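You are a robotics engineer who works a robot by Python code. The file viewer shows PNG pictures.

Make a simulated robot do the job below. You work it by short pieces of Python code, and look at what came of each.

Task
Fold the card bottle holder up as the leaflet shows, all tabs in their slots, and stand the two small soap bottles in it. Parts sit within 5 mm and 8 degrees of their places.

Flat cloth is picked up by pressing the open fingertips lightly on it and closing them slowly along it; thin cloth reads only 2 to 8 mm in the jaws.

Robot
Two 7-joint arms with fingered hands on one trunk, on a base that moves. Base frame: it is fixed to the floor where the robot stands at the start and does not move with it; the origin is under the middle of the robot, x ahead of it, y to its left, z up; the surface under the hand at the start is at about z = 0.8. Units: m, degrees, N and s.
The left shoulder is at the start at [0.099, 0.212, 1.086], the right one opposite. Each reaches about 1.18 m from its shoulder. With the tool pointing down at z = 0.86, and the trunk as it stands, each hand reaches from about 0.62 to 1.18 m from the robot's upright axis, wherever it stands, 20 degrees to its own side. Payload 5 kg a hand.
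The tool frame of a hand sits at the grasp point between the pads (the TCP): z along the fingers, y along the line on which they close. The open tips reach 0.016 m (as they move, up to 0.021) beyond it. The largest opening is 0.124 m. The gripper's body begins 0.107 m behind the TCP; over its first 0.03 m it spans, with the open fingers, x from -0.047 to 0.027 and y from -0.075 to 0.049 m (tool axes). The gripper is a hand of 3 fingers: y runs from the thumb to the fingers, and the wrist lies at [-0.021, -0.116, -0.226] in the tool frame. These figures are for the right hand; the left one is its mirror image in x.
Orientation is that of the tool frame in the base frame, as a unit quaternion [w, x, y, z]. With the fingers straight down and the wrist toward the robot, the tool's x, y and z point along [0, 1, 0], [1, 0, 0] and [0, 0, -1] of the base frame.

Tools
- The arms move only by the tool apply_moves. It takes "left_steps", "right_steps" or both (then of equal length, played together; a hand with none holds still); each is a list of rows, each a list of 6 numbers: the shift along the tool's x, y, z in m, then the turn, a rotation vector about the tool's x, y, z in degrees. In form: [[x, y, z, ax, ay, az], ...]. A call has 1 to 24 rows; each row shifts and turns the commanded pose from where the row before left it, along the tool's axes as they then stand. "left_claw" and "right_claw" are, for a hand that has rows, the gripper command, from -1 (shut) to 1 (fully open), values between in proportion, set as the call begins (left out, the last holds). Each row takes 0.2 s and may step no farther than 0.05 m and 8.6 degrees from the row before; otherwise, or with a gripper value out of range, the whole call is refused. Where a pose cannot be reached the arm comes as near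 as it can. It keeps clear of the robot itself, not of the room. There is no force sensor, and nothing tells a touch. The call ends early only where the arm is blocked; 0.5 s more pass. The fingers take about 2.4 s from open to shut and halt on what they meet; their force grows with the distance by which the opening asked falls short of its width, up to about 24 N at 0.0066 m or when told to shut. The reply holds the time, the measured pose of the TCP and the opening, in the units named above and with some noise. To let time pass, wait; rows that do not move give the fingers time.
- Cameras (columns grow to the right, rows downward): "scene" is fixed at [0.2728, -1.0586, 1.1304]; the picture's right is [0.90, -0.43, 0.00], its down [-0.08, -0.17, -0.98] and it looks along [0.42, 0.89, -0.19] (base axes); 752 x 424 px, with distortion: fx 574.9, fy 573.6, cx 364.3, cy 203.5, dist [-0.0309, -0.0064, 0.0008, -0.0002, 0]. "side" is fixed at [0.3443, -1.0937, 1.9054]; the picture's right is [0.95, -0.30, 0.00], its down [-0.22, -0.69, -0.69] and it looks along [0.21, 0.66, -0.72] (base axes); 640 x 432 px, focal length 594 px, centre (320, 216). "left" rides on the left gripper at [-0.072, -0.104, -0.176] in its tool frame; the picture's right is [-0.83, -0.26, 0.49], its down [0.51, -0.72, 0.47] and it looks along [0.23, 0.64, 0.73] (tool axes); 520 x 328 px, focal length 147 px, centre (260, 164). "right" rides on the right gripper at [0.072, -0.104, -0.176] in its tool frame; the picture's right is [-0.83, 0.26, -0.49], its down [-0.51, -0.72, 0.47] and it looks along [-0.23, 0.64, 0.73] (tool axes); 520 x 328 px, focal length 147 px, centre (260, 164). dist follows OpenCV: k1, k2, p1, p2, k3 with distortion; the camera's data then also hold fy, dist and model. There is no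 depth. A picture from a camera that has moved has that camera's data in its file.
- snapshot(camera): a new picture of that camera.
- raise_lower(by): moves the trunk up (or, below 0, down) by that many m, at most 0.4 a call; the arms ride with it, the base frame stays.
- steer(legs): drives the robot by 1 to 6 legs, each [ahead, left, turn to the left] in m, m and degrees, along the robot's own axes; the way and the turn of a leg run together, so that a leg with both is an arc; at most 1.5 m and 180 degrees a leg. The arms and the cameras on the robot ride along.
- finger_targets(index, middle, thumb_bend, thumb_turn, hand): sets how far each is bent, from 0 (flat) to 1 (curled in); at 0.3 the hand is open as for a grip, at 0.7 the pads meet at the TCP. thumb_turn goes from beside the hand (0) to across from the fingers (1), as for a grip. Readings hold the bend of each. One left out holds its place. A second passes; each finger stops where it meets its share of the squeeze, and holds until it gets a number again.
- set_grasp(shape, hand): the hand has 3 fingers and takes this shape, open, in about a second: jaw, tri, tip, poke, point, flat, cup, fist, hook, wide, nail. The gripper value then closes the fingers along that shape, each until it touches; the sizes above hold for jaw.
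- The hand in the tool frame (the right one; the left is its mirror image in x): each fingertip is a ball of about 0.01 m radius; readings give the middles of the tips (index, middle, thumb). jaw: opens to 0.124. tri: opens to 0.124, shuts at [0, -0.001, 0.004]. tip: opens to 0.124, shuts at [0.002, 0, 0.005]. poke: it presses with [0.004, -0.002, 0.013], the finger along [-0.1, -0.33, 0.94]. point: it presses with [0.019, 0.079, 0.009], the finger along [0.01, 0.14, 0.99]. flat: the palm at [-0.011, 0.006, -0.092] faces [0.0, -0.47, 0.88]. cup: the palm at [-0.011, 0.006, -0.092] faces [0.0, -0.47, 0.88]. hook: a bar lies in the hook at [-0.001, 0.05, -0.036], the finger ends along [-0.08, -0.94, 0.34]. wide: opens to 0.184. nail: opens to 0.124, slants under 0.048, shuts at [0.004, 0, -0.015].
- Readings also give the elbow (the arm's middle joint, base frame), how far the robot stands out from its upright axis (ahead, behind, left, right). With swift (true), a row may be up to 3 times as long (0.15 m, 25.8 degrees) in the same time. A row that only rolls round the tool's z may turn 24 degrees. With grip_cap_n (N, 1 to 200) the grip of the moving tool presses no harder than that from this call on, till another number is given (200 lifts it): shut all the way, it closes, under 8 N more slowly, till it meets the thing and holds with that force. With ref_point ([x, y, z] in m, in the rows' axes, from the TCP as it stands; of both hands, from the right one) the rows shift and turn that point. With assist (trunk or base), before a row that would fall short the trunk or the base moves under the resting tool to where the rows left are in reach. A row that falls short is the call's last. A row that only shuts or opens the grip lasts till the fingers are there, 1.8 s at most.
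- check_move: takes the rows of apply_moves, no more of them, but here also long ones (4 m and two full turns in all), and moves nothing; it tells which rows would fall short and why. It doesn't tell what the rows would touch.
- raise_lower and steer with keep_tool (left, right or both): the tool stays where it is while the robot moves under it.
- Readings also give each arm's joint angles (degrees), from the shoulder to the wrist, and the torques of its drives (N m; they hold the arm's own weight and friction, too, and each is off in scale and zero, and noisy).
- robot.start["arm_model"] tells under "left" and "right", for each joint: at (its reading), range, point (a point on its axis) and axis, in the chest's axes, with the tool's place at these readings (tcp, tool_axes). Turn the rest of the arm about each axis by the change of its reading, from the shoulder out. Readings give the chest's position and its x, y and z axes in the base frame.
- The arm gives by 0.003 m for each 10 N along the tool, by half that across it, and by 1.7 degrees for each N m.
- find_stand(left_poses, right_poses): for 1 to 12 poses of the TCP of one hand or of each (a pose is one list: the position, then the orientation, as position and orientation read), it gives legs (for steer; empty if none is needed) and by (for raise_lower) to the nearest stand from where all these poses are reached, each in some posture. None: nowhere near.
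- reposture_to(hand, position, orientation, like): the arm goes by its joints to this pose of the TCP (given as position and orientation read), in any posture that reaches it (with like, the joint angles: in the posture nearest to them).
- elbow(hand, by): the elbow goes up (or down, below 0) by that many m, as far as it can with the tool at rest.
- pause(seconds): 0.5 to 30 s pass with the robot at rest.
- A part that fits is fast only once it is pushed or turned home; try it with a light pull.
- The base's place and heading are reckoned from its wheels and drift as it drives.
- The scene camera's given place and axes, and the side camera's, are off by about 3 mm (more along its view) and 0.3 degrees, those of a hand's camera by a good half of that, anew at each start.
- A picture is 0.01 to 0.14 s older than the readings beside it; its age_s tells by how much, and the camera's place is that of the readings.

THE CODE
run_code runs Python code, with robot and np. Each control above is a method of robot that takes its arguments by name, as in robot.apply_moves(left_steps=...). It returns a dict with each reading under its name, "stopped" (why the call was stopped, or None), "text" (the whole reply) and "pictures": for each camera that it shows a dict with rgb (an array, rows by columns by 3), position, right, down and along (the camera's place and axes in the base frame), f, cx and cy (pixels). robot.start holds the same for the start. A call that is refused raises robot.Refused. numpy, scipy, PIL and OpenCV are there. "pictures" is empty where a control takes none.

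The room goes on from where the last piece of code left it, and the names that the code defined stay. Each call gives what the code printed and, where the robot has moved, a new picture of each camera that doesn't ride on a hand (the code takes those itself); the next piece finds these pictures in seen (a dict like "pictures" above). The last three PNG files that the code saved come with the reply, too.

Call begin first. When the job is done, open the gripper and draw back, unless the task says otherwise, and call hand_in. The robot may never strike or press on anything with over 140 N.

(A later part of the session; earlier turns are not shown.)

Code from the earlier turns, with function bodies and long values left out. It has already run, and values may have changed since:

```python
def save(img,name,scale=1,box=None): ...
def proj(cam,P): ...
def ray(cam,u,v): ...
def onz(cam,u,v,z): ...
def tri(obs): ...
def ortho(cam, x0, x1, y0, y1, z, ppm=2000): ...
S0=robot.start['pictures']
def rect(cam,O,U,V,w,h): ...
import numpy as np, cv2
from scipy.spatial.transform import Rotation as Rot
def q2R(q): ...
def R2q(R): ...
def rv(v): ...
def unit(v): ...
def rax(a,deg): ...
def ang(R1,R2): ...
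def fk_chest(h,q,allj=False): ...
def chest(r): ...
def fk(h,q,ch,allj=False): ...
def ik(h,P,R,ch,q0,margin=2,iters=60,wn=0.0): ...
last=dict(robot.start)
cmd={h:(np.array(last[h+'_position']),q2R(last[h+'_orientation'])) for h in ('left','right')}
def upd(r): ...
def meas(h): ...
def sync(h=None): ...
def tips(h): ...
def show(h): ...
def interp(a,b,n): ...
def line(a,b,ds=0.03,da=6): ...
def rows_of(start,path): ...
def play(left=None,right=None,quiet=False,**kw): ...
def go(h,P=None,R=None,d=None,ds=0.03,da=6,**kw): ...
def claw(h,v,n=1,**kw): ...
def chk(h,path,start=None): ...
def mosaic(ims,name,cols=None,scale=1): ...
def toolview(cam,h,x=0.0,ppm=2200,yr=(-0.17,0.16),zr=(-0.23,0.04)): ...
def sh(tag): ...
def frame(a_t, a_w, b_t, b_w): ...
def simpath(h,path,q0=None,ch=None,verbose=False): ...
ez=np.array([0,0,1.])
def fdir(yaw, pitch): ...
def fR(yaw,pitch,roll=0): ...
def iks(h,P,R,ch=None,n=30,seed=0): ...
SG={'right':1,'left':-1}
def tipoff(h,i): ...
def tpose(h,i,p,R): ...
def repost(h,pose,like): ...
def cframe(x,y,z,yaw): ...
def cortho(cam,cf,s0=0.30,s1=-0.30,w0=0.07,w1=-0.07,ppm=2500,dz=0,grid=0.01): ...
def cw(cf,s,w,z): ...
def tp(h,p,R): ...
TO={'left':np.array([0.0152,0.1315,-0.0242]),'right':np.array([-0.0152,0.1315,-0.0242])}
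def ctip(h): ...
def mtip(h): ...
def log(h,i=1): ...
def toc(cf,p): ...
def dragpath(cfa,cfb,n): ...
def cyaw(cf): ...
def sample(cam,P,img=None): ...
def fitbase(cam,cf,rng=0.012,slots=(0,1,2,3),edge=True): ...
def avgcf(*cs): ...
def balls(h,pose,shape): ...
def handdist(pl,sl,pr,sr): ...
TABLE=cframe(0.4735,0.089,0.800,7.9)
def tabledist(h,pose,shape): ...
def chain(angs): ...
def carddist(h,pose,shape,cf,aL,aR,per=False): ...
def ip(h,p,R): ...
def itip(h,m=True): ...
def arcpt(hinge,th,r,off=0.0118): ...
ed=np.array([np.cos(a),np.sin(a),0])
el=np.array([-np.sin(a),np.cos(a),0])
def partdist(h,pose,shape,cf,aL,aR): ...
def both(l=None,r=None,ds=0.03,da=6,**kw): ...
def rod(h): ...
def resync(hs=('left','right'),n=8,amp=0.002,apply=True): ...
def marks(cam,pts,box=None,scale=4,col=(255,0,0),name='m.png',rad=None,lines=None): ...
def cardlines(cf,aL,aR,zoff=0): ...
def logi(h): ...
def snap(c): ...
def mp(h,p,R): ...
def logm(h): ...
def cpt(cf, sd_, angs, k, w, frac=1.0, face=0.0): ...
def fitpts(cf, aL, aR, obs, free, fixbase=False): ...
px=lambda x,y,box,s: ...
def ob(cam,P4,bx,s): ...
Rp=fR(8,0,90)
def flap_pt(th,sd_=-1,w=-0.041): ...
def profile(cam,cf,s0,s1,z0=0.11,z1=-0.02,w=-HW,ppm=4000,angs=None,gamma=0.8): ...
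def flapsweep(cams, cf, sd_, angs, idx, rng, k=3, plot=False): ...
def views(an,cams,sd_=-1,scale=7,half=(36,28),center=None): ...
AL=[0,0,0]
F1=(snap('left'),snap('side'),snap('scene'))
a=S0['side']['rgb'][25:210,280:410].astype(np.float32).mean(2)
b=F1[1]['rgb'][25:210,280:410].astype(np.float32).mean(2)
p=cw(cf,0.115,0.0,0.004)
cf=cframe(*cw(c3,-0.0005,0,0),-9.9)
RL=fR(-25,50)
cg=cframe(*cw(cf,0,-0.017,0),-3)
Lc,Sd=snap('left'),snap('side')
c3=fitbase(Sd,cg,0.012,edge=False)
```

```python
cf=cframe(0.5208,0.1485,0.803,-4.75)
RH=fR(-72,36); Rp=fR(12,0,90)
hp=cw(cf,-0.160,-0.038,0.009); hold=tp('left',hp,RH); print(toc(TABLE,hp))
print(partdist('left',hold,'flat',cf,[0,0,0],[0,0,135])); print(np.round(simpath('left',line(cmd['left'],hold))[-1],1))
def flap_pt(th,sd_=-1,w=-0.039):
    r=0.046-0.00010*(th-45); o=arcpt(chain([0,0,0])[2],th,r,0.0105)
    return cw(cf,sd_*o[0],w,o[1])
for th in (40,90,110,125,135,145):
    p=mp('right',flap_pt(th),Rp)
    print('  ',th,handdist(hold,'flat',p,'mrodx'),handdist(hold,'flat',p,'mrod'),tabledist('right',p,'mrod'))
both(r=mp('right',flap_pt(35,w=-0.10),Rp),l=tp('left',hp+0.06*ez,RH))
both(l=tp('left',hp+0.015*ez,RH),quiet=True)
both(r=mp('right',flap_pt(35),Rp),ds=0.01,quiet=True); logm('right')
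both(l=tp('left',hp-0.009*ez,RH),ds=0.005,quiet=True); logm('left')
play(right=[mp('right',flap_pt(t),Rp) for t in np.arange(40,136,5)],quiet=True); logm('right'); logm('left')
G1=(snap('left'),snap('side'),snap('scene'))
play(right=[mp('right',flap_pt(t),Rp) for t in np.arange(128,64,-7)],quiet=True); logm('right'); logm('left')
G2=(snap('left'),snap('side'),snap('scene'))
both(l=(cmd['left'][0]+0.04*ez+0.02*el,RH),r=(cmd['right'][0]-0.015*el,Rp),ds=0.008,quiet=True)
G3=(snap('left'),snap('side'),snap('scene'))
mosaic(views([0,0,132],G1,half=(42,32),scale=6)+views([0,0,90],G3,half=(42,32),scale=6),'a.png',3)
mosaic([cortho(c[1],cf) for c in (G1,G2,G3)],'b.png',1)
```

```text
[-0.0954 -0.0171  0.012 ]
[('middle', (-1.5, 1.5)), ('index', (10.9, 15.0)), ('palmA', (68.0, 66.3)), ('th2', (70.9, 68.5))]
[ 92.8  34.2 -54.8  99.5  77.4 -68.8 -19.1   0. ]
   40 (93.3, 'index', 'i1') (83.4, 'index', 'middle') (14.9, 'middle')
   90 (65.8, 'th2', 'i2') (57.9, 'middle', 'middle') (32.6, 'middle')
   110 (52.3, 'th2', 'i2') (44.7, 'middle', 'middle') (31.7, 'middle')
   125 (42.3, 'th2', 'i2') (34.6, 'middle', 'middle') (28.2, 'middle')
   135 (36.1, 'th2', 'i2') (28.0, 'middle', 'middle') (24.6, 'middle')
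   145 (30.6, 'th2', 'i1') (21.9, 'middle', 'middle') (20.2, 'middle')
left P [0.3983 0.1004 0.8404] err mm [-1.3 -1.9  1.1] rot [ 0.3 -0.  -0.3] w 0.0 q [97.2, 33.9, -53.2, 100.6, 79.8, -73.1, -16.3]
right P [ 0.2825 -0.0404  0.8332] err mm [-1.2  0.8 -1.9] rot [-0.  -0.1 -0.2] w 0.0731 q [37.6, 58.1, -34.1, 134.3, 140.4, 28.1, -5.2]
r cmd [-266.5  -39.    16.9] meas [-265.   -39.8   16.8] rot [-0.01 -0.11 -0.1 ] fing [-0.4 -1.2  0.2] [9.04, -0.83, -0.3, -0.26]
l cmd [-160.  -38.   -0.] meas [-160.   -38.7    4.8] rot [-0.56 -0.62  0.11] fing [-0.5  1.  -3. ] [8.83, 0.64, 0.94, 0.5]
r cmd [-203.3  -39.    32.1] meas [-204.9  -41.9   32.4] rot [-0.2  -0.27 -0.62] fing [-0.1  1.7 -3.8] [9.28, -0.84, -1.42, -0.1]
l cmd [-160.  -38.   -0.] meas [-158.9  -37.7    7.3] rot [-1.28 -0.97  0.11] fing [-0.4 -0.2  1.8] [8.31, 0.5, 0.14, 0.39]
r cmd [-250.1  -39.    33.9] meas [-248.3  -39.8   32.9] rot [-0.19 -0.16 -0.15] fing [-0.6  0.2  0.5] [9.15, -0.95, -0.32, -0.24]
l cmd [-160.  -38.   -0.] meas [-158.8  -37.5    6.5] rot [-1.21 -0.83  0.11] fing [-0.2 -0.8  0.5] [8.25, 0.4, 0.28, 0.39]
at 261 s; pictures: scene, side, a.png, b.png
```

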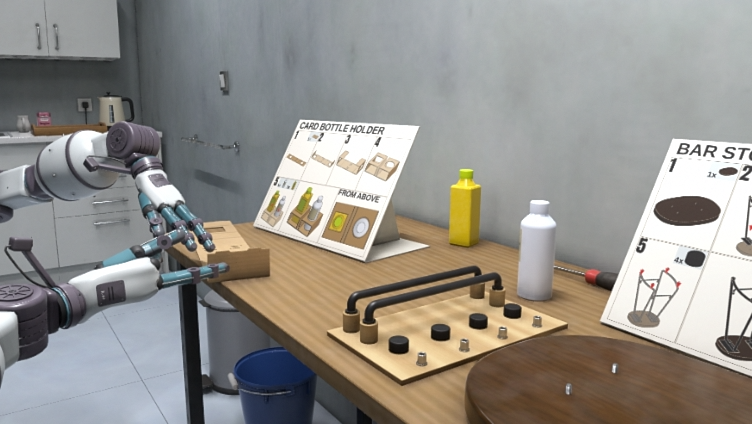

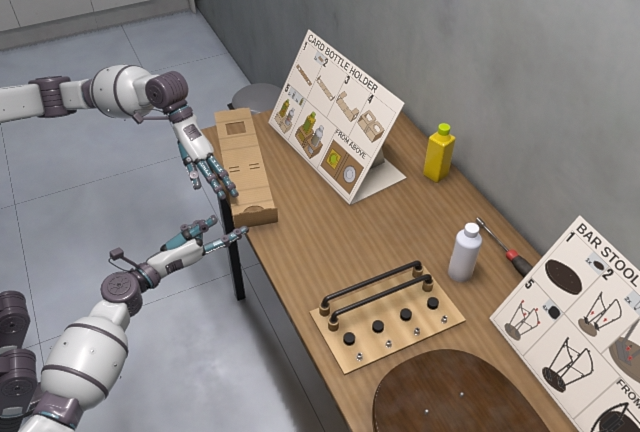

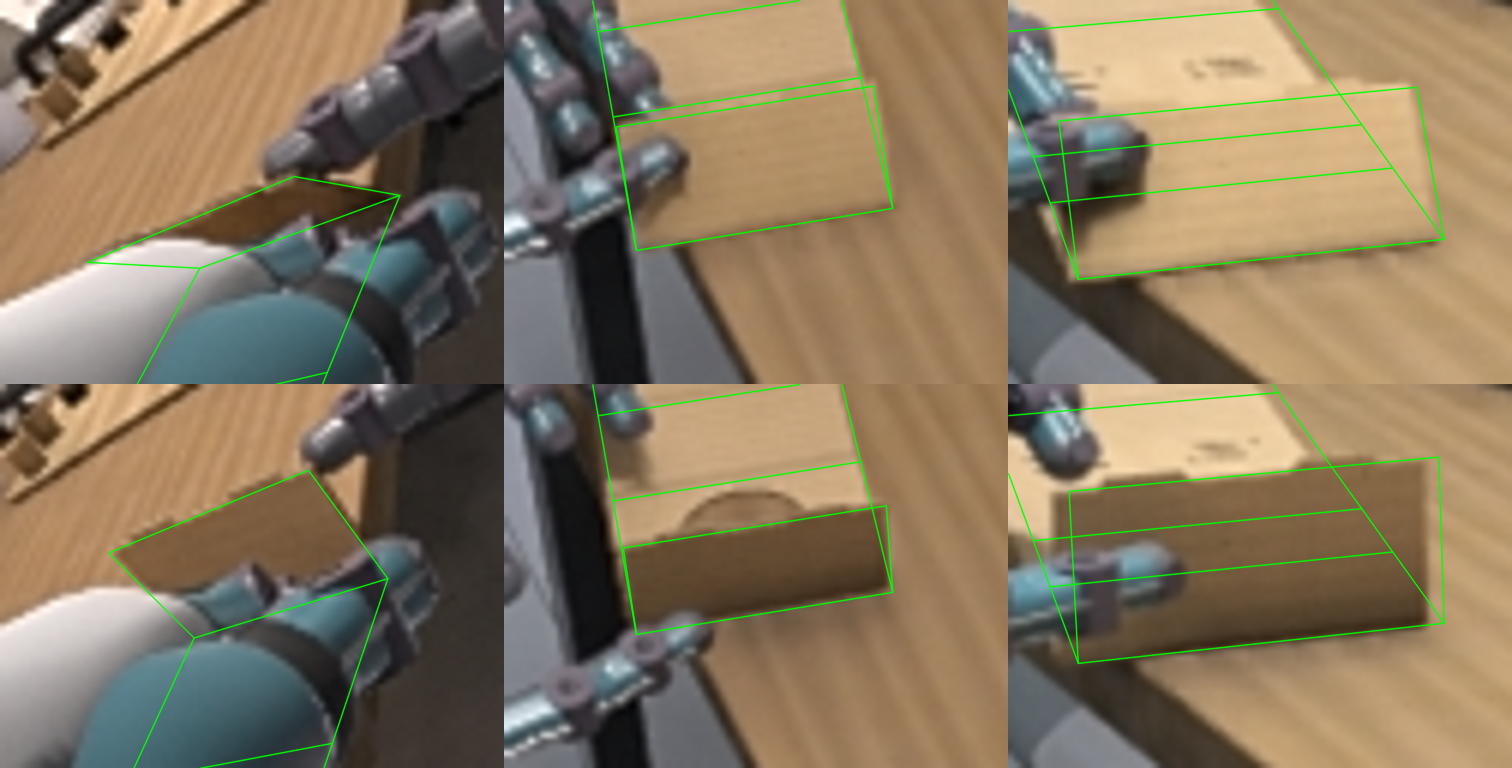

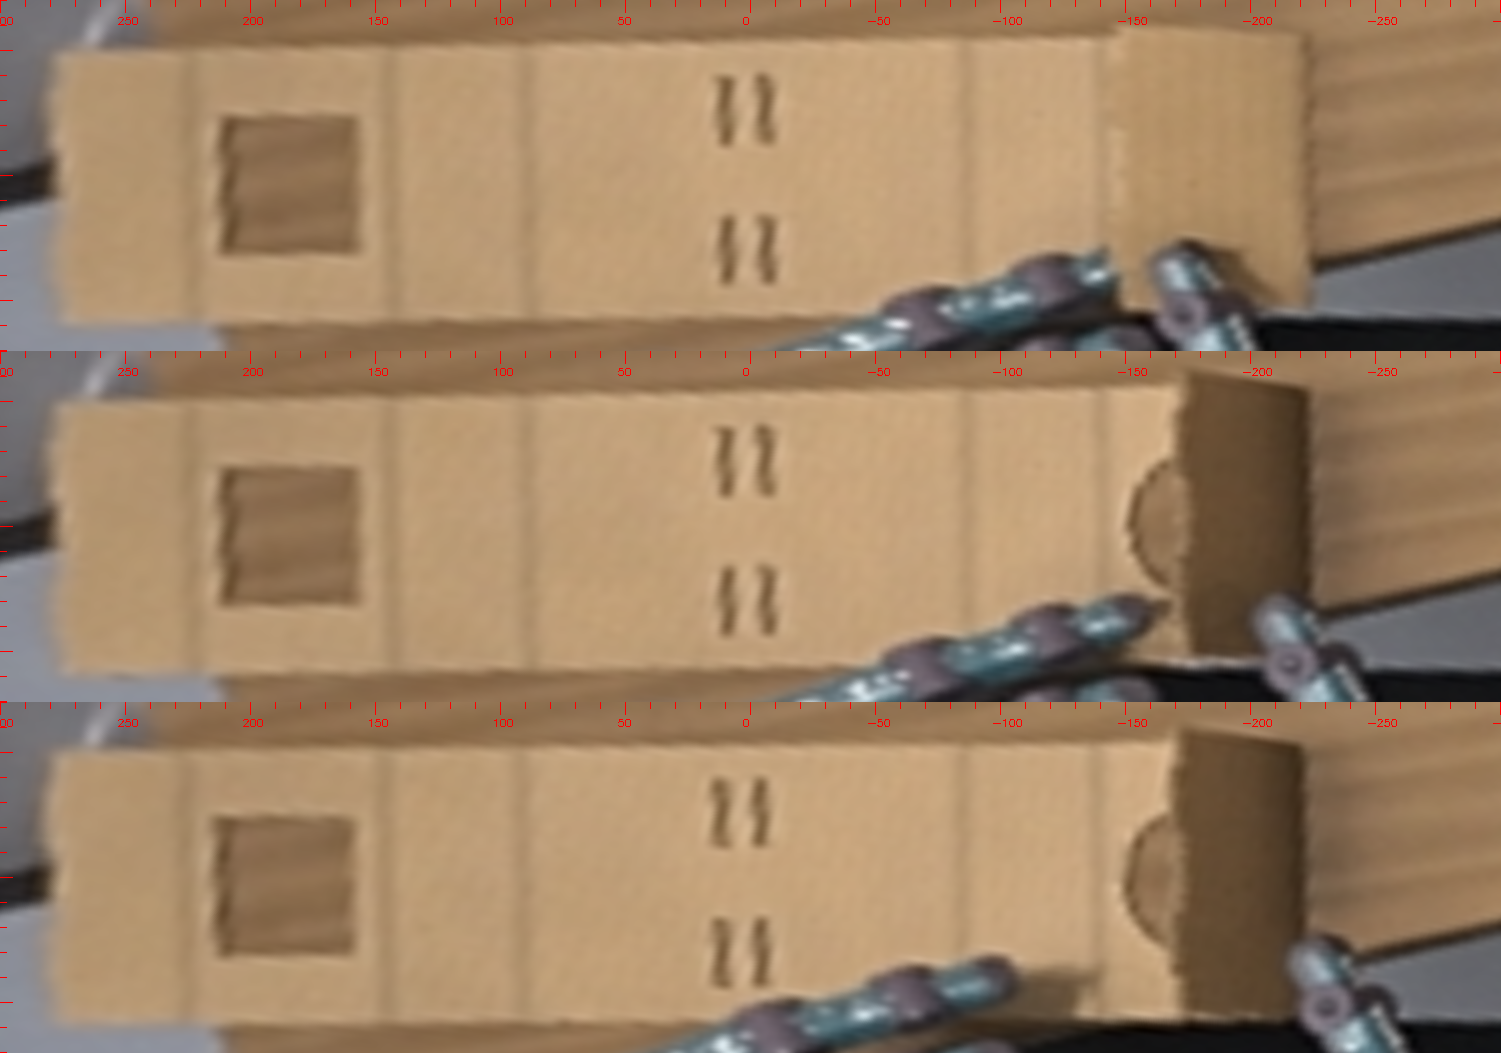

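```python
AR=[0,0,89]
def mrod(h):
    upd(robot.set_grasp(shape='flat',hand=h)); upd(robot.finger_targets(index=1.0,hand=h))
def flat(h): upd(robot.set_grasp(shape='flat',hand=h))
cf=cframe(*cw(cf,0.0035,-0.0005,0),-3.8)
def cR(h,yaw,pitch,roll=0):  # angles relative to the card; yaw>0 = toward the other hand's side
    return fR(SG[h]*yaw+cyaw(cf)-7.8,pitch,SG[h]*roll)
both(l=tp('left',cw(cf,0.15,-0.16,0.10),fR(-35,25)),r=tp('right',cw(cf,-0.2,-0.17,0.10),fR(20,15,60)))
mrod('left'); flat('right'); upd(robot.pause(seconds=2.5))
Sd=snap('side'); c3=fitbase(Sd,cf,0.004,edge=False); Lc=snap('left')
Rp=cR('left',24,0,90); RH=cR('right',60,36)
hp=cw(cf,0.180,-0.041,0.009); hold=tp('right',hp,RH)
def flap_pt(th,sd_=1,w=-0.040):
    r=0.047-0.00008*max(th,0); o=arcpt(chain([0,0,0])[2],th,r,0.0105)
    return cw(cf,sd_*o[0],w,o[1])
print(partdist('right',hold,'flat',cf,[0,0,135],AR))
for th in (-15,0,40,90,110,125,135):
    p=tp('left',flap_pt(th),Rp)
    print('  ',th,handdist(p,'mrodx',hold,'flat'),handdist(p,'mrod',hold,'flat'),np.round(toc(TABLE,flap_pt(th)),3))
t1=tp('left',flap_pt(-15,w=-0.10),Rp)
print(np.round(simpath('left',line(cmd['left'],t1))[::3],1)); print(np.round(simpath('right',line(cmd['right'],tp('right',hp+0.08*ez,RH)))[::3],1))
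mosaic([cortho(c,cf,w0=0.07,w1=-0.16) for c in (Lc,Sd)],'a.png',1)
```

```text
t: 264.3
left_position: [0.2818, 0.3065, 0.8416]
left_orientation: [0.096, 0.88, 0.461, 0.056]
left_grip_width: 0.0
left_shape: flat
left_bend: [0.0, 0.0, 0.32, 0.0]
left_fingertips: [[-0.0162, 0.1188, -0.0299], [0.0152, 0.131, -0.0239], [-0.0508, 0.0694, -0.0582]]
left_joint angles: [76.2, 68.5, -39.9, 125.7, 71.1, -52.0, 8.0]
left_joint torques: [21.87, 20.77, 19.25, 4.19, 0.26, 1.84, 0.5]
left_elbow: [-0.1887, 0.6744, 0.9571]
right_position: [0.2509, -0.0065, 0.8766]
right_orientation: [-0.322, 0.624, 0.553, 0.449]
right_grip_width: 0.0731
right_shape: fingers
right_bend: [1.0, 0.0, 0.33, 0.08]
right_fingertips: [[0.0077, -0.0067, -0.0691], [-0.0158, 0.1317, -0.0237], [0.052, 0.0692, -0.0581]]
right_joint angles: [117.7, 71.4, -109.2, 143.7, 163.4, 42.5, -14.9]
right_joint torques: [22.24, 5.17, 14.05, 3.66, -0.98, 0.24, -0.18]
right_elbow: [0.0058, -0.6134, 1.0514]
right hand out of reach, approached as far as the arm can: row 8 (row 8: joint 4, 5 at its end (1 is at the shoulder); short by 0.015 m and 3.0 degrees)
left joints allow a turn about the tool's z of: [190.0, -140.0]
right joints allow a turn about the tool's z of: [0.0, -300.0]
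trunk travel left (down, up): [-0.275, 0.288]
robot x, y, heading: [-0.3509, -0.001, 7.4]
stands out: [0.786, 0.297, 0.741, 0.732]
chest position: [-0.2727, 0.0099, 1.101]
chest axes: [[0.8025, 0.1013, -0.5879], [-0.1253, 0.9921, -0.0002], [0.5833, 0.0739, 0.8089]]
left P [0.2818 0.3065 0.8416] err mm [ 25.5 -47.6  -4.6] rot [ 1.5  1.4 -7.4] w 0.0 q [76.2, 68.5, -39.9, 125.7, 71.1, -52.0, 8.0]
right P [ 0.2509 -0.0065  0.8766] err mm [ 40.1 -12.4 -11.7] rot [ 9.6 -0.5 -3.5] w 0.0731 q [117.7, 71.4, -109.2, 143.7, 163.4, 42.5, -14.9]
Traceback (most recent call last):
  File "code48", line 9, in <module>
    both(l=tp('left',cw(cf,0.15,-0.16,0.10),fR(-35,25)),r=tp('right',cw(cf,-0.2,-0.17,0.10),fR(20,15,60)))
    ~~~~^^^^^^^^^^^^^^^^^^^^^^^^^^^^^^^^^^^^^^^^^^^^^^^^^^^^^^^^^^^^^^^^^^^^^^^^^^^^^^^^^^^^^^^^^^^^^^^^^^
  File "code25", line 4, in both
    return play(left=interp(cmd['left'],l,n) if l is not None else None,right=interp(cmd['right'],r,n) if r is not None else None,**kw)
RuntimeError: move stopped
at 264 s; pictures: scene, side
```

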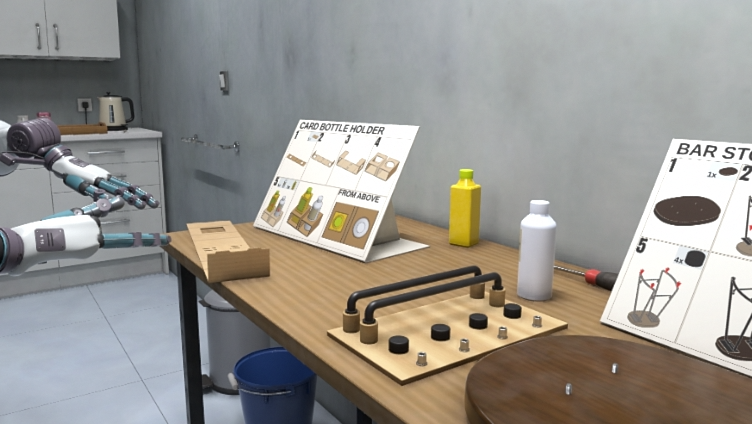

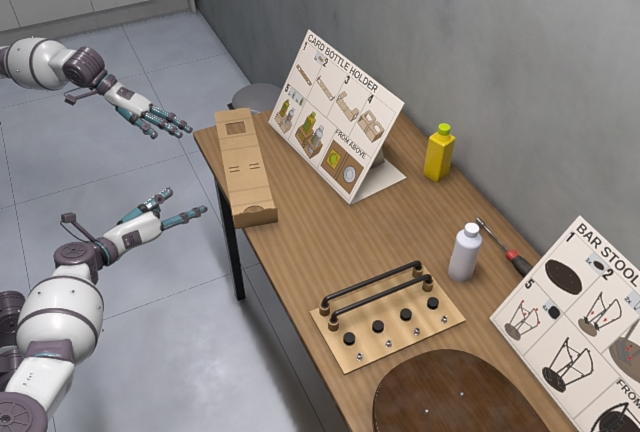

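```python
r=upd(robot.steer(legs=[[-0.08,0.02,0]])); sync(); print(last['robot x, y, heading'])
mrod('left'); flat('right'); upd(robot.pause(seconds=2.5))
def jpath(h,q,shape,n=9,other='flat'):
    q0=np.array(last[h+'_joint angles']); o='left' if h=='right' else 'right'
    for tt in np.linspace(0,1,n):
        P,R,pts,_=fk(h,q0+(q-q0)*tt,chest(last),True)
        hd=handdist((P,R),shape,cmd[o],other) if h=='left' else handdist(cmd[o],other,(P,R),shape)
        print(np.round(toc(TABLE,P+R@TO[h]),3),'elb',np.round(pts[3],2),hd,tabledist(h,(P,R),shape),carddist(h,(P,R),shape,cf,AL,AR)[0])
tr0=tp('right',cw(cf,-0.1,-0.13,0.14),fR(25,35))
q,e=ik('right',*tr0,chest(last),[87,40,-45,115,50,-85,35]); print(q,e); jpath('right',q,'flat',other='mrod')
```

```text
[-0.4353, 0.0112, 7.2]
[ 90.7647  41.9761 -42.4749 125.0272  52.1594 -88.9833  35.8935] 0.0001687888603115536
[-0.11  -0.198  0.085] elb [-0.08 -0.6   1.05] (260.3, 'th2', 'th2') (176.8, 'middle') (152.3, 'R3', 'middle')
[ 0.004 -0.214  0.164] elb [-0.05 -0.59  1.04] (168.4, 'th2', 'middle') (235.6, 'middle') (244.6, 'R3', 'middle')
[ 0.092 -0.262  0.213] elb [-0.03 -0.57  1.03] (118.3, 'th2', 'middle') (303.7, 'middle') (326.5, 'R0', 'middle')
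[ 0.15  -0.311  0.222] elb [-0.01 -0.55  1.01] (106.6, 'th1', 'middle') (347.4, 'middle') (352.0, 'R3', 'wrist')
[ 0.178 -0.333  0.201] elb [ 0.01 -0.53  0.99] (83.0, 'th1', 'middle') (352.7, 'middle') (340.8, 'R3', 'j6')
[ 0.178 -0.313  0.168] elb [ 0.02 -0.51  0.97] (53.8, 'th1', 'middle') (317.1, 'middle') (334.9, 'R3', 'wrist')
[ 0.149 -0.251  0.141] elb [ 0.03 -0.49  0.95] (28.3, 'th2', 'middle') (251.1, 'middle') (288.0, 'L0', 'middle')
[ 0.086 -0.168  0.134] elb [ 0.04 -0.47  0.92] (76.0, 'th2', 'index') (181.0, 'middle') (204.2, 'R0', 'middle')
[-0.016 -0.092  0.143] elb [ 0.04 -0.45  0.9 ] (163.5, 'th2', 'th2') (145.2, 'middle') (148.7, 'R1', 'middle')
at 271 s; pictures: scene, side
```

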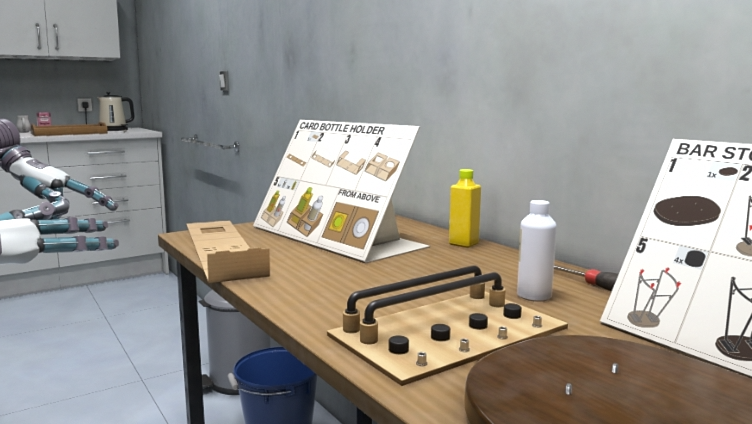

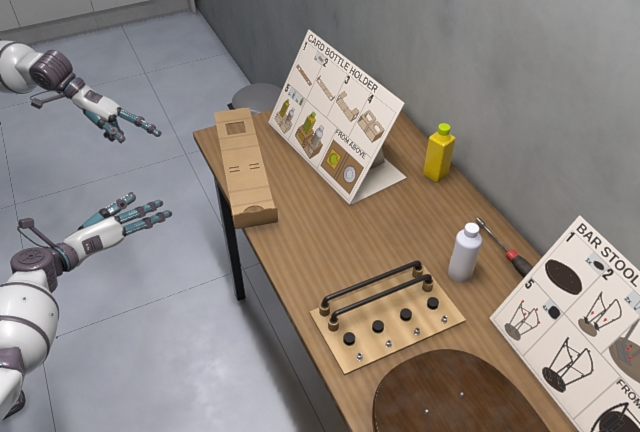

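```python
Rp=cR('left',24,0,90); RH=cR('right',60,36)
t1=tp('left',cw(cf,0.36,-0.14,0.02),Rp)
path=line(cmd['left'],t1); print(np.round(simpath('left',path)[::3],1)); r=chk('left',path)
if 'every row' in r['text']:
    play(left=path)
    jpath('right',q,'flat',other='mrod')
```

```text
[[ 74.7  69.4 -38.8 122.9  76.8 -48.5   7.1   0. ]
 [ 69.5  71.2 -35.6 114.9  96.  -40.6   1.5   0. ]
 [ 63.2  70.1 -30.7 107.1 115.6 -38.   -5.2   0. ]
 [ 57.1  66.7 -25.   99.9 130.9 -38.9  -8.1   0. ]
 [ 52.7  62.4 -20.4  93.8 141.9 -40.2  -6.5   0. ]
 [ 49.8  58.3 -17.   89.2 150.8 -40.1  -1.9   0. ]]
every row is in reach
left fingertips at the last pose, as now bent (base frame): [[0.252, 0.501, 0.845], [0.403, 0.521, 0.822], [0.336, 0.541, 0.889]]
left P [0.279  0.4693 0.8369] err mm [-2.1 -0.4 -1.3] rot [0.3 0.1 0.1] w 0.0728 q [47.3, 53.6, -9.6, 89.5, 140.6, -43.0, 4.7]
[-0.11  -0.197  0.085] elb [-0.08 -0.6   1.05] (532.9, 'i2', 'index') (176.2, 'middle') (151.5, 'R3', 'middle')
[ 0.004 -0.214  0.164] elb [-0.05 -0.59  1.04] (443.8, 'i2', 'middle') (235.0, 'middle') (243.9, 'R3', 'middle')
[ 0.092 -0.262  0.212] elb [-0.03 -0.57  1.03] (389.7, 'i2', 'middle') (303.0, 'middle') (325.9, 'R0', 'middle')
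[ 0.15  -0.311  0.222] elb [-0.01 -0.55  1.01] (364.5, 'i2', 'middle') (346.8, 'middle') (351.6, 'R3', 'wrist')
[ 0.178 -0.333  0.201] elb [ 0.01 -0.53  0.99] (344.5, 'i2', 'middle') (352.3, 'middle') (340.6, 'R3', 'j6')
[ 0.178 -0.312  0.168] elb [ 0.02 -0.51  0.97] (320.2, 'i2', 'middle') (316.8, 'middle') (334.8, 'R3', 'wrist')
[ 0.149 -0.251  0.142] elb [ 0.03 -0.49  0.95] (310.7, 'i2', 'middle') (251.0, 'middle') (287.9, 'L0', 'middle')
[ 0.086 -0.168  0.134] elb [ 0.04 -0.47  0.92] (344.9, 'i2', 'index') (181.3, 'middle') (204.4, 'R0', 'middle')
[-0.015 -0.092  0.144] elb [ 0.04 -0.45  0.9 ] (427.6, 'i2', 'th2') (145.9, 'middle') (149.4, 'R1', 'middle')
at 275 s; pictures: scene, side
```

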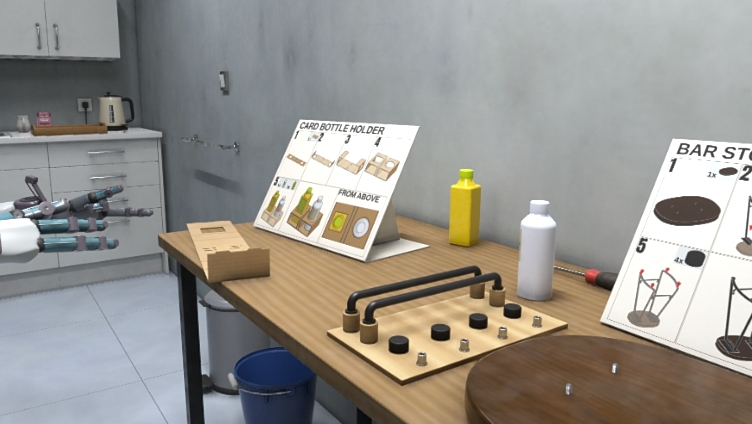

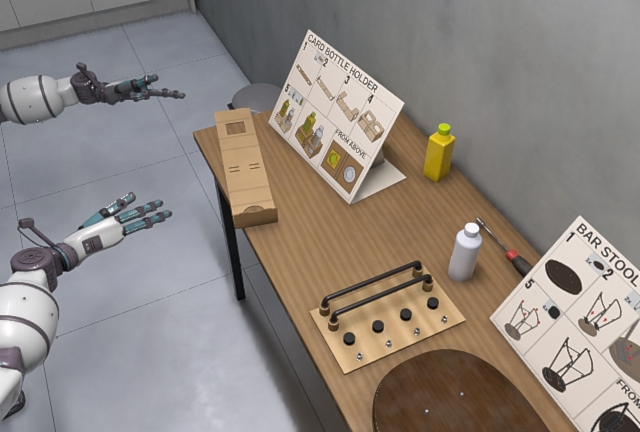

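```python
repost('right',tr0,q)
both(r=tp('right',cw(cf,-0.16,0.0,0.13),fR(-5,35)))
resync(n=8)
Rc_=snap('right'); Sd=snap('side')
c2=fitbase(Rc_,cf,0.008); c3=fitbase(Sd,cf,0.004,edge=False)
mosaic([cortho(c,c2,w0=0.07,w1=-0.16) for c in (Rc_,Sd)],'a.png',1)
```

```text
right P [0.2673 0.0037 0.9077] err mm [-0.2 -0.  -0.3] rot [-0.  -0.   0.2] w 0.1192 q [94.4, 44.5, -47.2, 125.1, 53.8, -85.9, 38.3]
right P [ 0.3786 -0.0006  0.8973] err mm [-1.7 -1.9 -0.7] rot [-0.   0.3 -0.1] w 0.1192 q [98.5, 35.7, -51.5, 111.2, 36.7, -97.2, 56.9]
left mean [-0.8   0.74 -1.28 -0.14  0.22  0.13] sd [0.64 1.05 0.69 0.   0.   0.  ]
right mean [-1.13 -0.78  0.09 -0.12 -0.14  0.12] sd [0.72 0.98 0.51 0.   0.   0.  ]
base [0.5209 0.1518 0.803 ] -4.44 shift w,s,yaw [ 0.34 -0.17 -0.64] score -140.7
base [0.5184 0.1527 0.803 ] -4.34 shift w,s,yaw [-2.24  0.51 -0.54] score -43.2
at 286 s; pictures: scene, side, a.png
```

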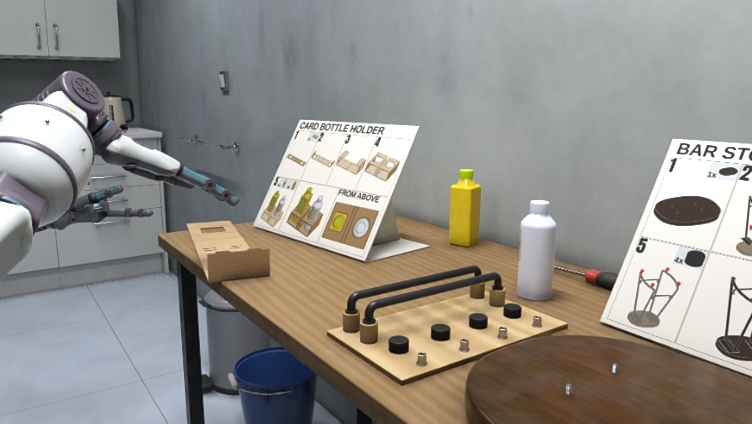

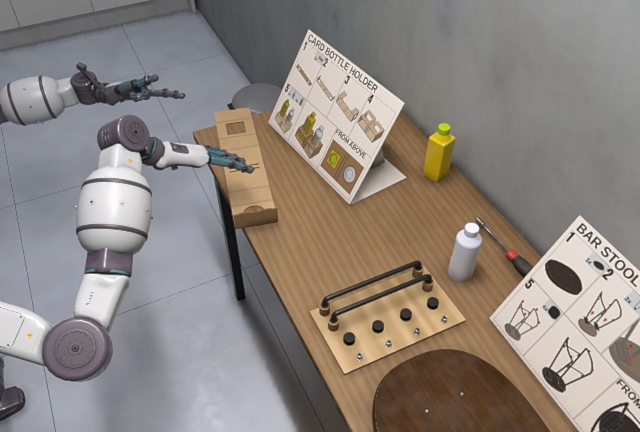

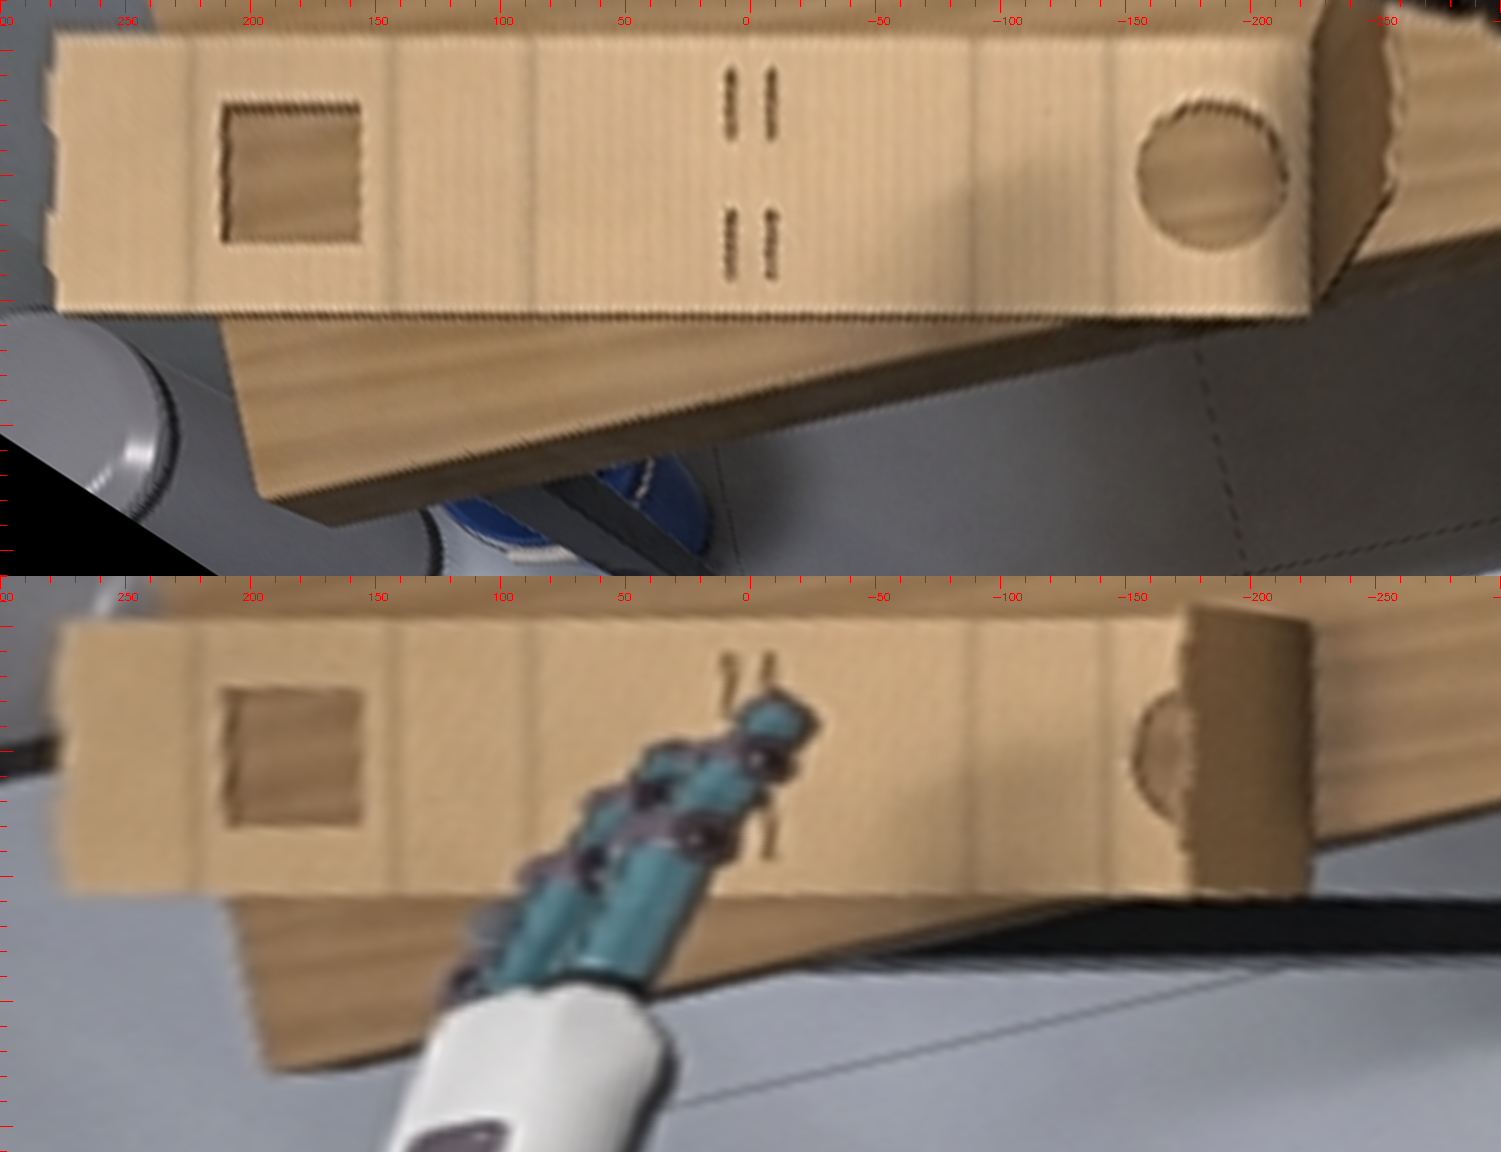

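```python
def resync(hs=('left','right'),n=8,amp=0.002,apply=True):
    E={h:[] for h in hs}; base={h:cmd[h] for h in hs}
    for k in range(n):
        f=(1 if k%2==0 else 0)
        play(**{h:[(base[h][0]+ez*amp*f,rv([0,0,0.8*f])@base[h][1])] for h in hs},quiet=True)
        for h in hs:
            P,R=meas(h); E[h].append(np.r_[(P-cmd[h][0])*1000,np.degrees(Rot.from_matrix(R@cmd[h][1].T).as_rotvec())])
    for h in hs:
        e=np.array(E[h]); m=e.mean(0); print(h,'mean',np.round(m,2),'sd',np.round(e.std(0),2))
        if apply: cmd[h]=(cmd[h][0]+m[:3]/1000,rv(m[3:])@cmd[h][1])
def ok(h,path):
    path=path if len(path)<=24 else [path[int(i)] for i in np.linspace(0,len(path)-1,24)]
    r=robot.check_move(**{h+'_steps':rows_of(cmd[h],path)})
    if 'every row is in reach' not in r['text']: print(h,r['text']); raise RuntimeError('not in reach')
_both=both
def both(l=None,r=None,ds=0.03,da=6,**kw):
    for h,p in (('left',l),('right',r)):
        if p is not None and (np.linalg.norm(p[0]-cmd[h][0])>0.06 or ang(p[1],cmd[h][1])>10): ok(h,line(cmd[h],p))
    n=max([len(line(cmd[h],p,ds,da)) for h,p in (('left',l),('right',r)) if p is not None])
    return play(left=interp(cmd['left'],l,n) if l is not None else None,right=interp(cmd['right'],r,n) if r is not None else None,**kw)
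cf=cframe(0.5198,0.152,0.803,-4.35)
Rp=cR('left',24,0,90); RH=cR('right',58,36)
hp=cw(cf,0.180,-0.041,0.009); hold=tp('right',hp,RH)
def flap_pt(th,sd_=1,w=-0.040):
    r=0.046-0.00007*max(th,0); o=arcpt(chain([0,0,0])[2],th,r,0.0105)
    return cw(cf,sd_*o[0],w,o[1])
print(partdist('right',hold,'flat',cf,[0,0,130],AR))
for th in (-15,40,90,110,125,135):
    p=tp('left',flap_pt(th),Rp)
    print('  ',th,handdist(p,'mrodx',hold,'flat'),handdist(p,'mrod',hold,'flat'),np.round(toc(TABLE,flap_pt(th)),3))
both(l=tp('left',flap_pt(-15,w=-0.10),Rp),r=tp('right',hp+0.07*ez,RH))
resync(n=8)
ok('left',[tp('left',flap_pt(t),Rp) for t in np.arange(-15,135,10)])
```

```text
[('middle', (-1.5, 1.5)), ('index', (13.2, 6.0)), ('th2', (69.3, 30.6)), ('palmA', (70.0, 65.4))]
   -15 (71.9, 'i1', 'index') (68.8, 'middle', 'middle') [ 0.322  0.071 -0.021]
   40 (68.1, 'i2', 'th2') (61.4, 'middle', 'middle') [0.32  0.071 0.021]
   90 (43.0, 'i2', 'th2') (39.1, 'middle', 'middle') [0.292 0.065 0.041]
   110 (30.5, 'i2', 'th2') (27.5, 'middle', 'middle') [0.278 0.062 0.041]
   125 (20.8, 'i2', 'th2') (18.2, 'middle', 'middle') [0.269 0.06  0.038]
   135 (14.4, 'i1', 'th2') (11.8, 'middle', 'middle') [0.263 0.059 0.035]
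left P [0.3151 0.3757 0.7936] err mm [-0.9  2.8 -1.1] rot [ 0.2 -0.1 -0.1] w 0.0728 q [51.5, 46.3, -17.2, 90.3, 134.1, -37.0, 4.9]
right P [0.405  0.2435 0.8485] err mm [ 1.5  4.3 -0.8] rot [ 0.1 -0.  -0.3] w 0.1192 q [102.5, 16.4, -57.7, 85.2, 56.0, -71.0, 11.0]
left mean [-0.23 -0.03 -0.35  0.2  -0.04 -0.18] sd [1.01 0.85 0.67 0.04 0.06 0.13]
right mean [ 1.79  1.64 -0.28  0.2  -0.13 -0.14] sd [0.71 0.89 0.66 0.08 0.1  0.11]
at 295 s; pictures: scene, side
```

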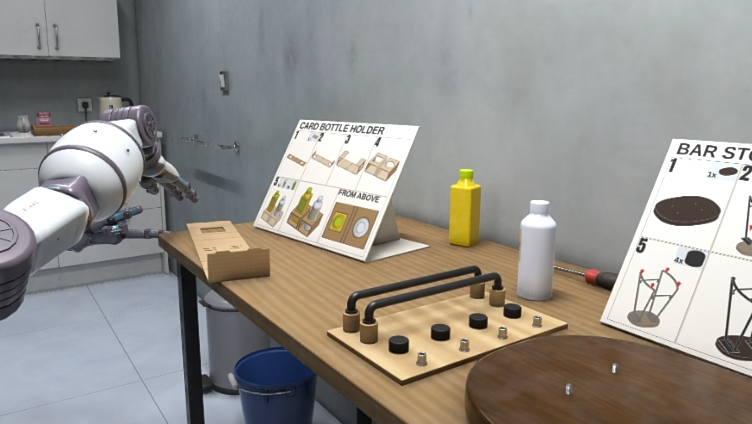

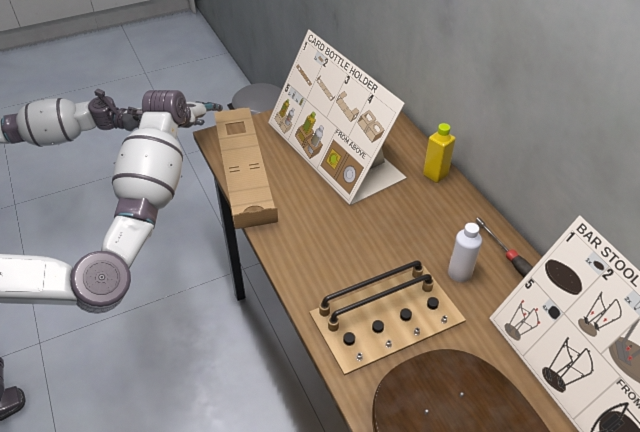

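```python
Rp=cR('left',28,0,90)
both(l=tp('left',flap_pt(-15,w=-0.10),Rp),r=tp('right',hp+0.015*ez,RH),ds=0.015,quiet=True)
both(l=tp('left',flap_pt(-15),Rp),ds=0.01,quiet=True); logm('left')
m0=marks(snap('right'),[hp-0.009*ez],(150,60,320,190),3,name=None,lines=cardlines(cf,AL,AR))
both(r=tp('right',hp-0.010*ez,RH),ds=0.005,quiet=True); logm('right')
play(left=[tp('left',flap_pt(t),Rp) for t in np.arange(-10,46,5)],quiet=True); logm('left'); logm('right')
H1=(snap('right'),snap('side'),snap('scene'))
mosaic([m0]+views([0,0,42],H1,sd_=1,half=(42,32),scale=6),'a.png',2)
```

```text
l cmd [263.7 -40.  -23.5] meas [265.9 -38.7 -23.6] rot [ 0.13 -0.1  -0.04] fing [ 0.  -0.5  0.3] [13.87, 1.14, 0.26, 0.15]
r cmd [180. -41.  -1.] meas [177.7 -41.6   3.2] rot [ 0.66 -0.73 -0.06] fing [ 0.2  2.3 -2.9] [4.7, 0.12, 0.53, 0.18]
l cmd [259.7 -40.   21.4] meas [261.4 -41.9  21.6] rot [0.07 0.36 0.18] fing [2.8 0.5 0.6] [14.16, 1.55, 0.55, -0.18]
r cmd [180. -41.  -1.] meas [179.5 -43.1   8.8] rot [ 1.41 -1.03 -0.05] fing [ 0.2 -0.7  0.4] [4.11, 0.5, -0.76, 0.21]
at 302 s; pictures: scene, side, a.png
```

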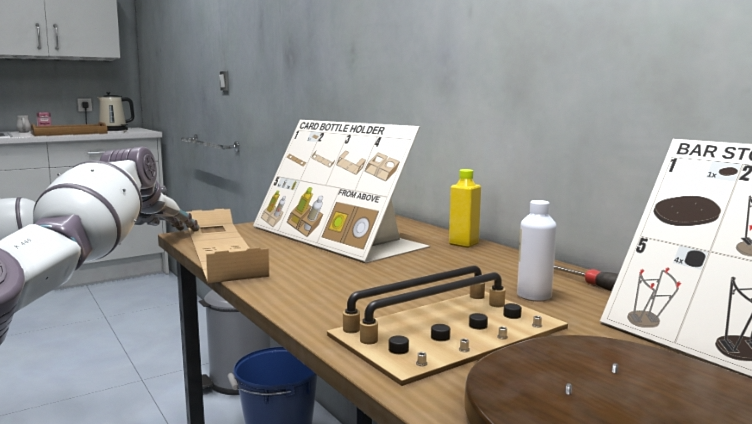

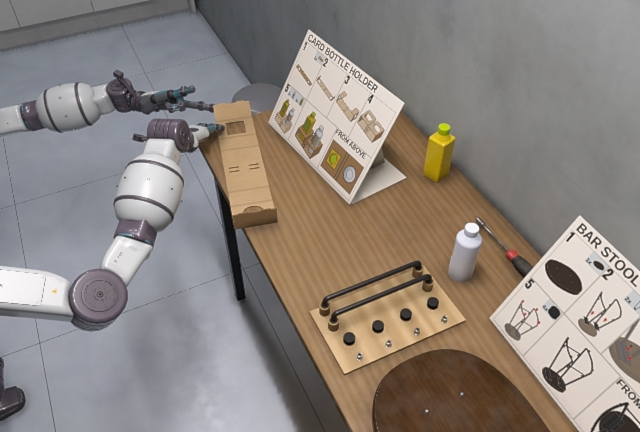

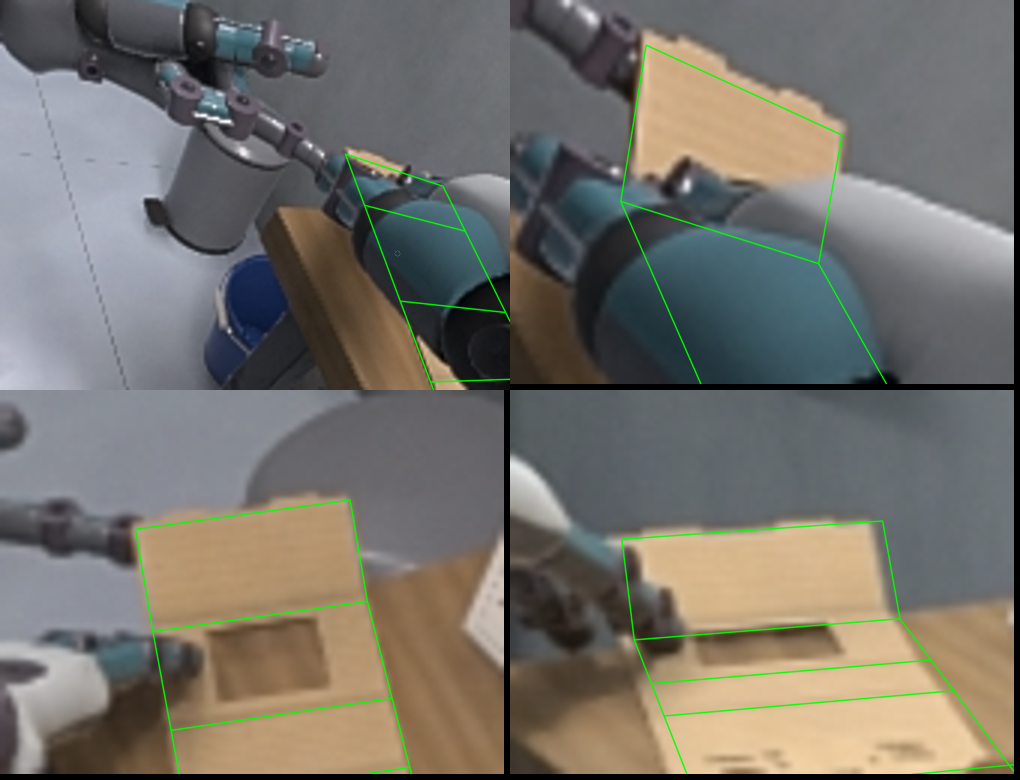

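```python
play(left=[tp('left',flap_pt(t),Rp) for t in list(np.arange(50,131,5))+[133]],quiet=True); logm('left'); logm('right')
H2=(snap('right'),snap('side'),snap('scene'))
play(left=[tp('left',flap_pt(t),Rp) for t in np.arange(126,62,-7)],quiet=True); logm('left')
both(r=(cmd['right'][0]+0.06*ez-0.03*el,RH),l=(cmd['left'][0]+0.02*el,Rp),ds=0.008,quiet=True)
both(r=tp('right',cw(cf,0.02,0.0,0.11),cR('right',15,25)),quiet=True)
H3=(snap('right'),snap('side'),snap('scene'))
c2=fitbase(H3[0],cf,0.006)
mosaic(views([0,0,130],H2,sd_=1,half=(42,32),scale=6)+views([0,0,88],H3,sd_=1,half=(42,32),scale=6),'a.png',3)
mosaic([cortho(c,cf) for c in (H2[1],H3[1],H3[0])],'b.png',1)
```

```text
l cmd [204.7 -40.   32.5] meas [206.3 -40.9  33.6] rot [ 0.19 -0.15  0.47] fing [-1.5  1.3 -1.4] [13.68, 1.03, 0.0, 0.09]
r cmd [180. -41.  -1.] meas [179.1 -42.2   6.4] rot [ 1.18 -0.98 -0.16] fing [ 0.2 -0.7  0.4] [4.85, 0.55, -0.12, 0.22]
l cmd [250.2 -40.   30.8] meas [250.9 -40.3  32.2] rot [ 0.31 -0.13  0.01] fing [-0.3  0.1  0.8] [12.23, 1.08, 0.6, 0.0]
base [0.5207 0.1543 0.803 ] -4.19 shift w,s,yaw [0.76 2.36 0.16] score -77.4
at 314 s; pictures: scene, side, a.png, b.png
```

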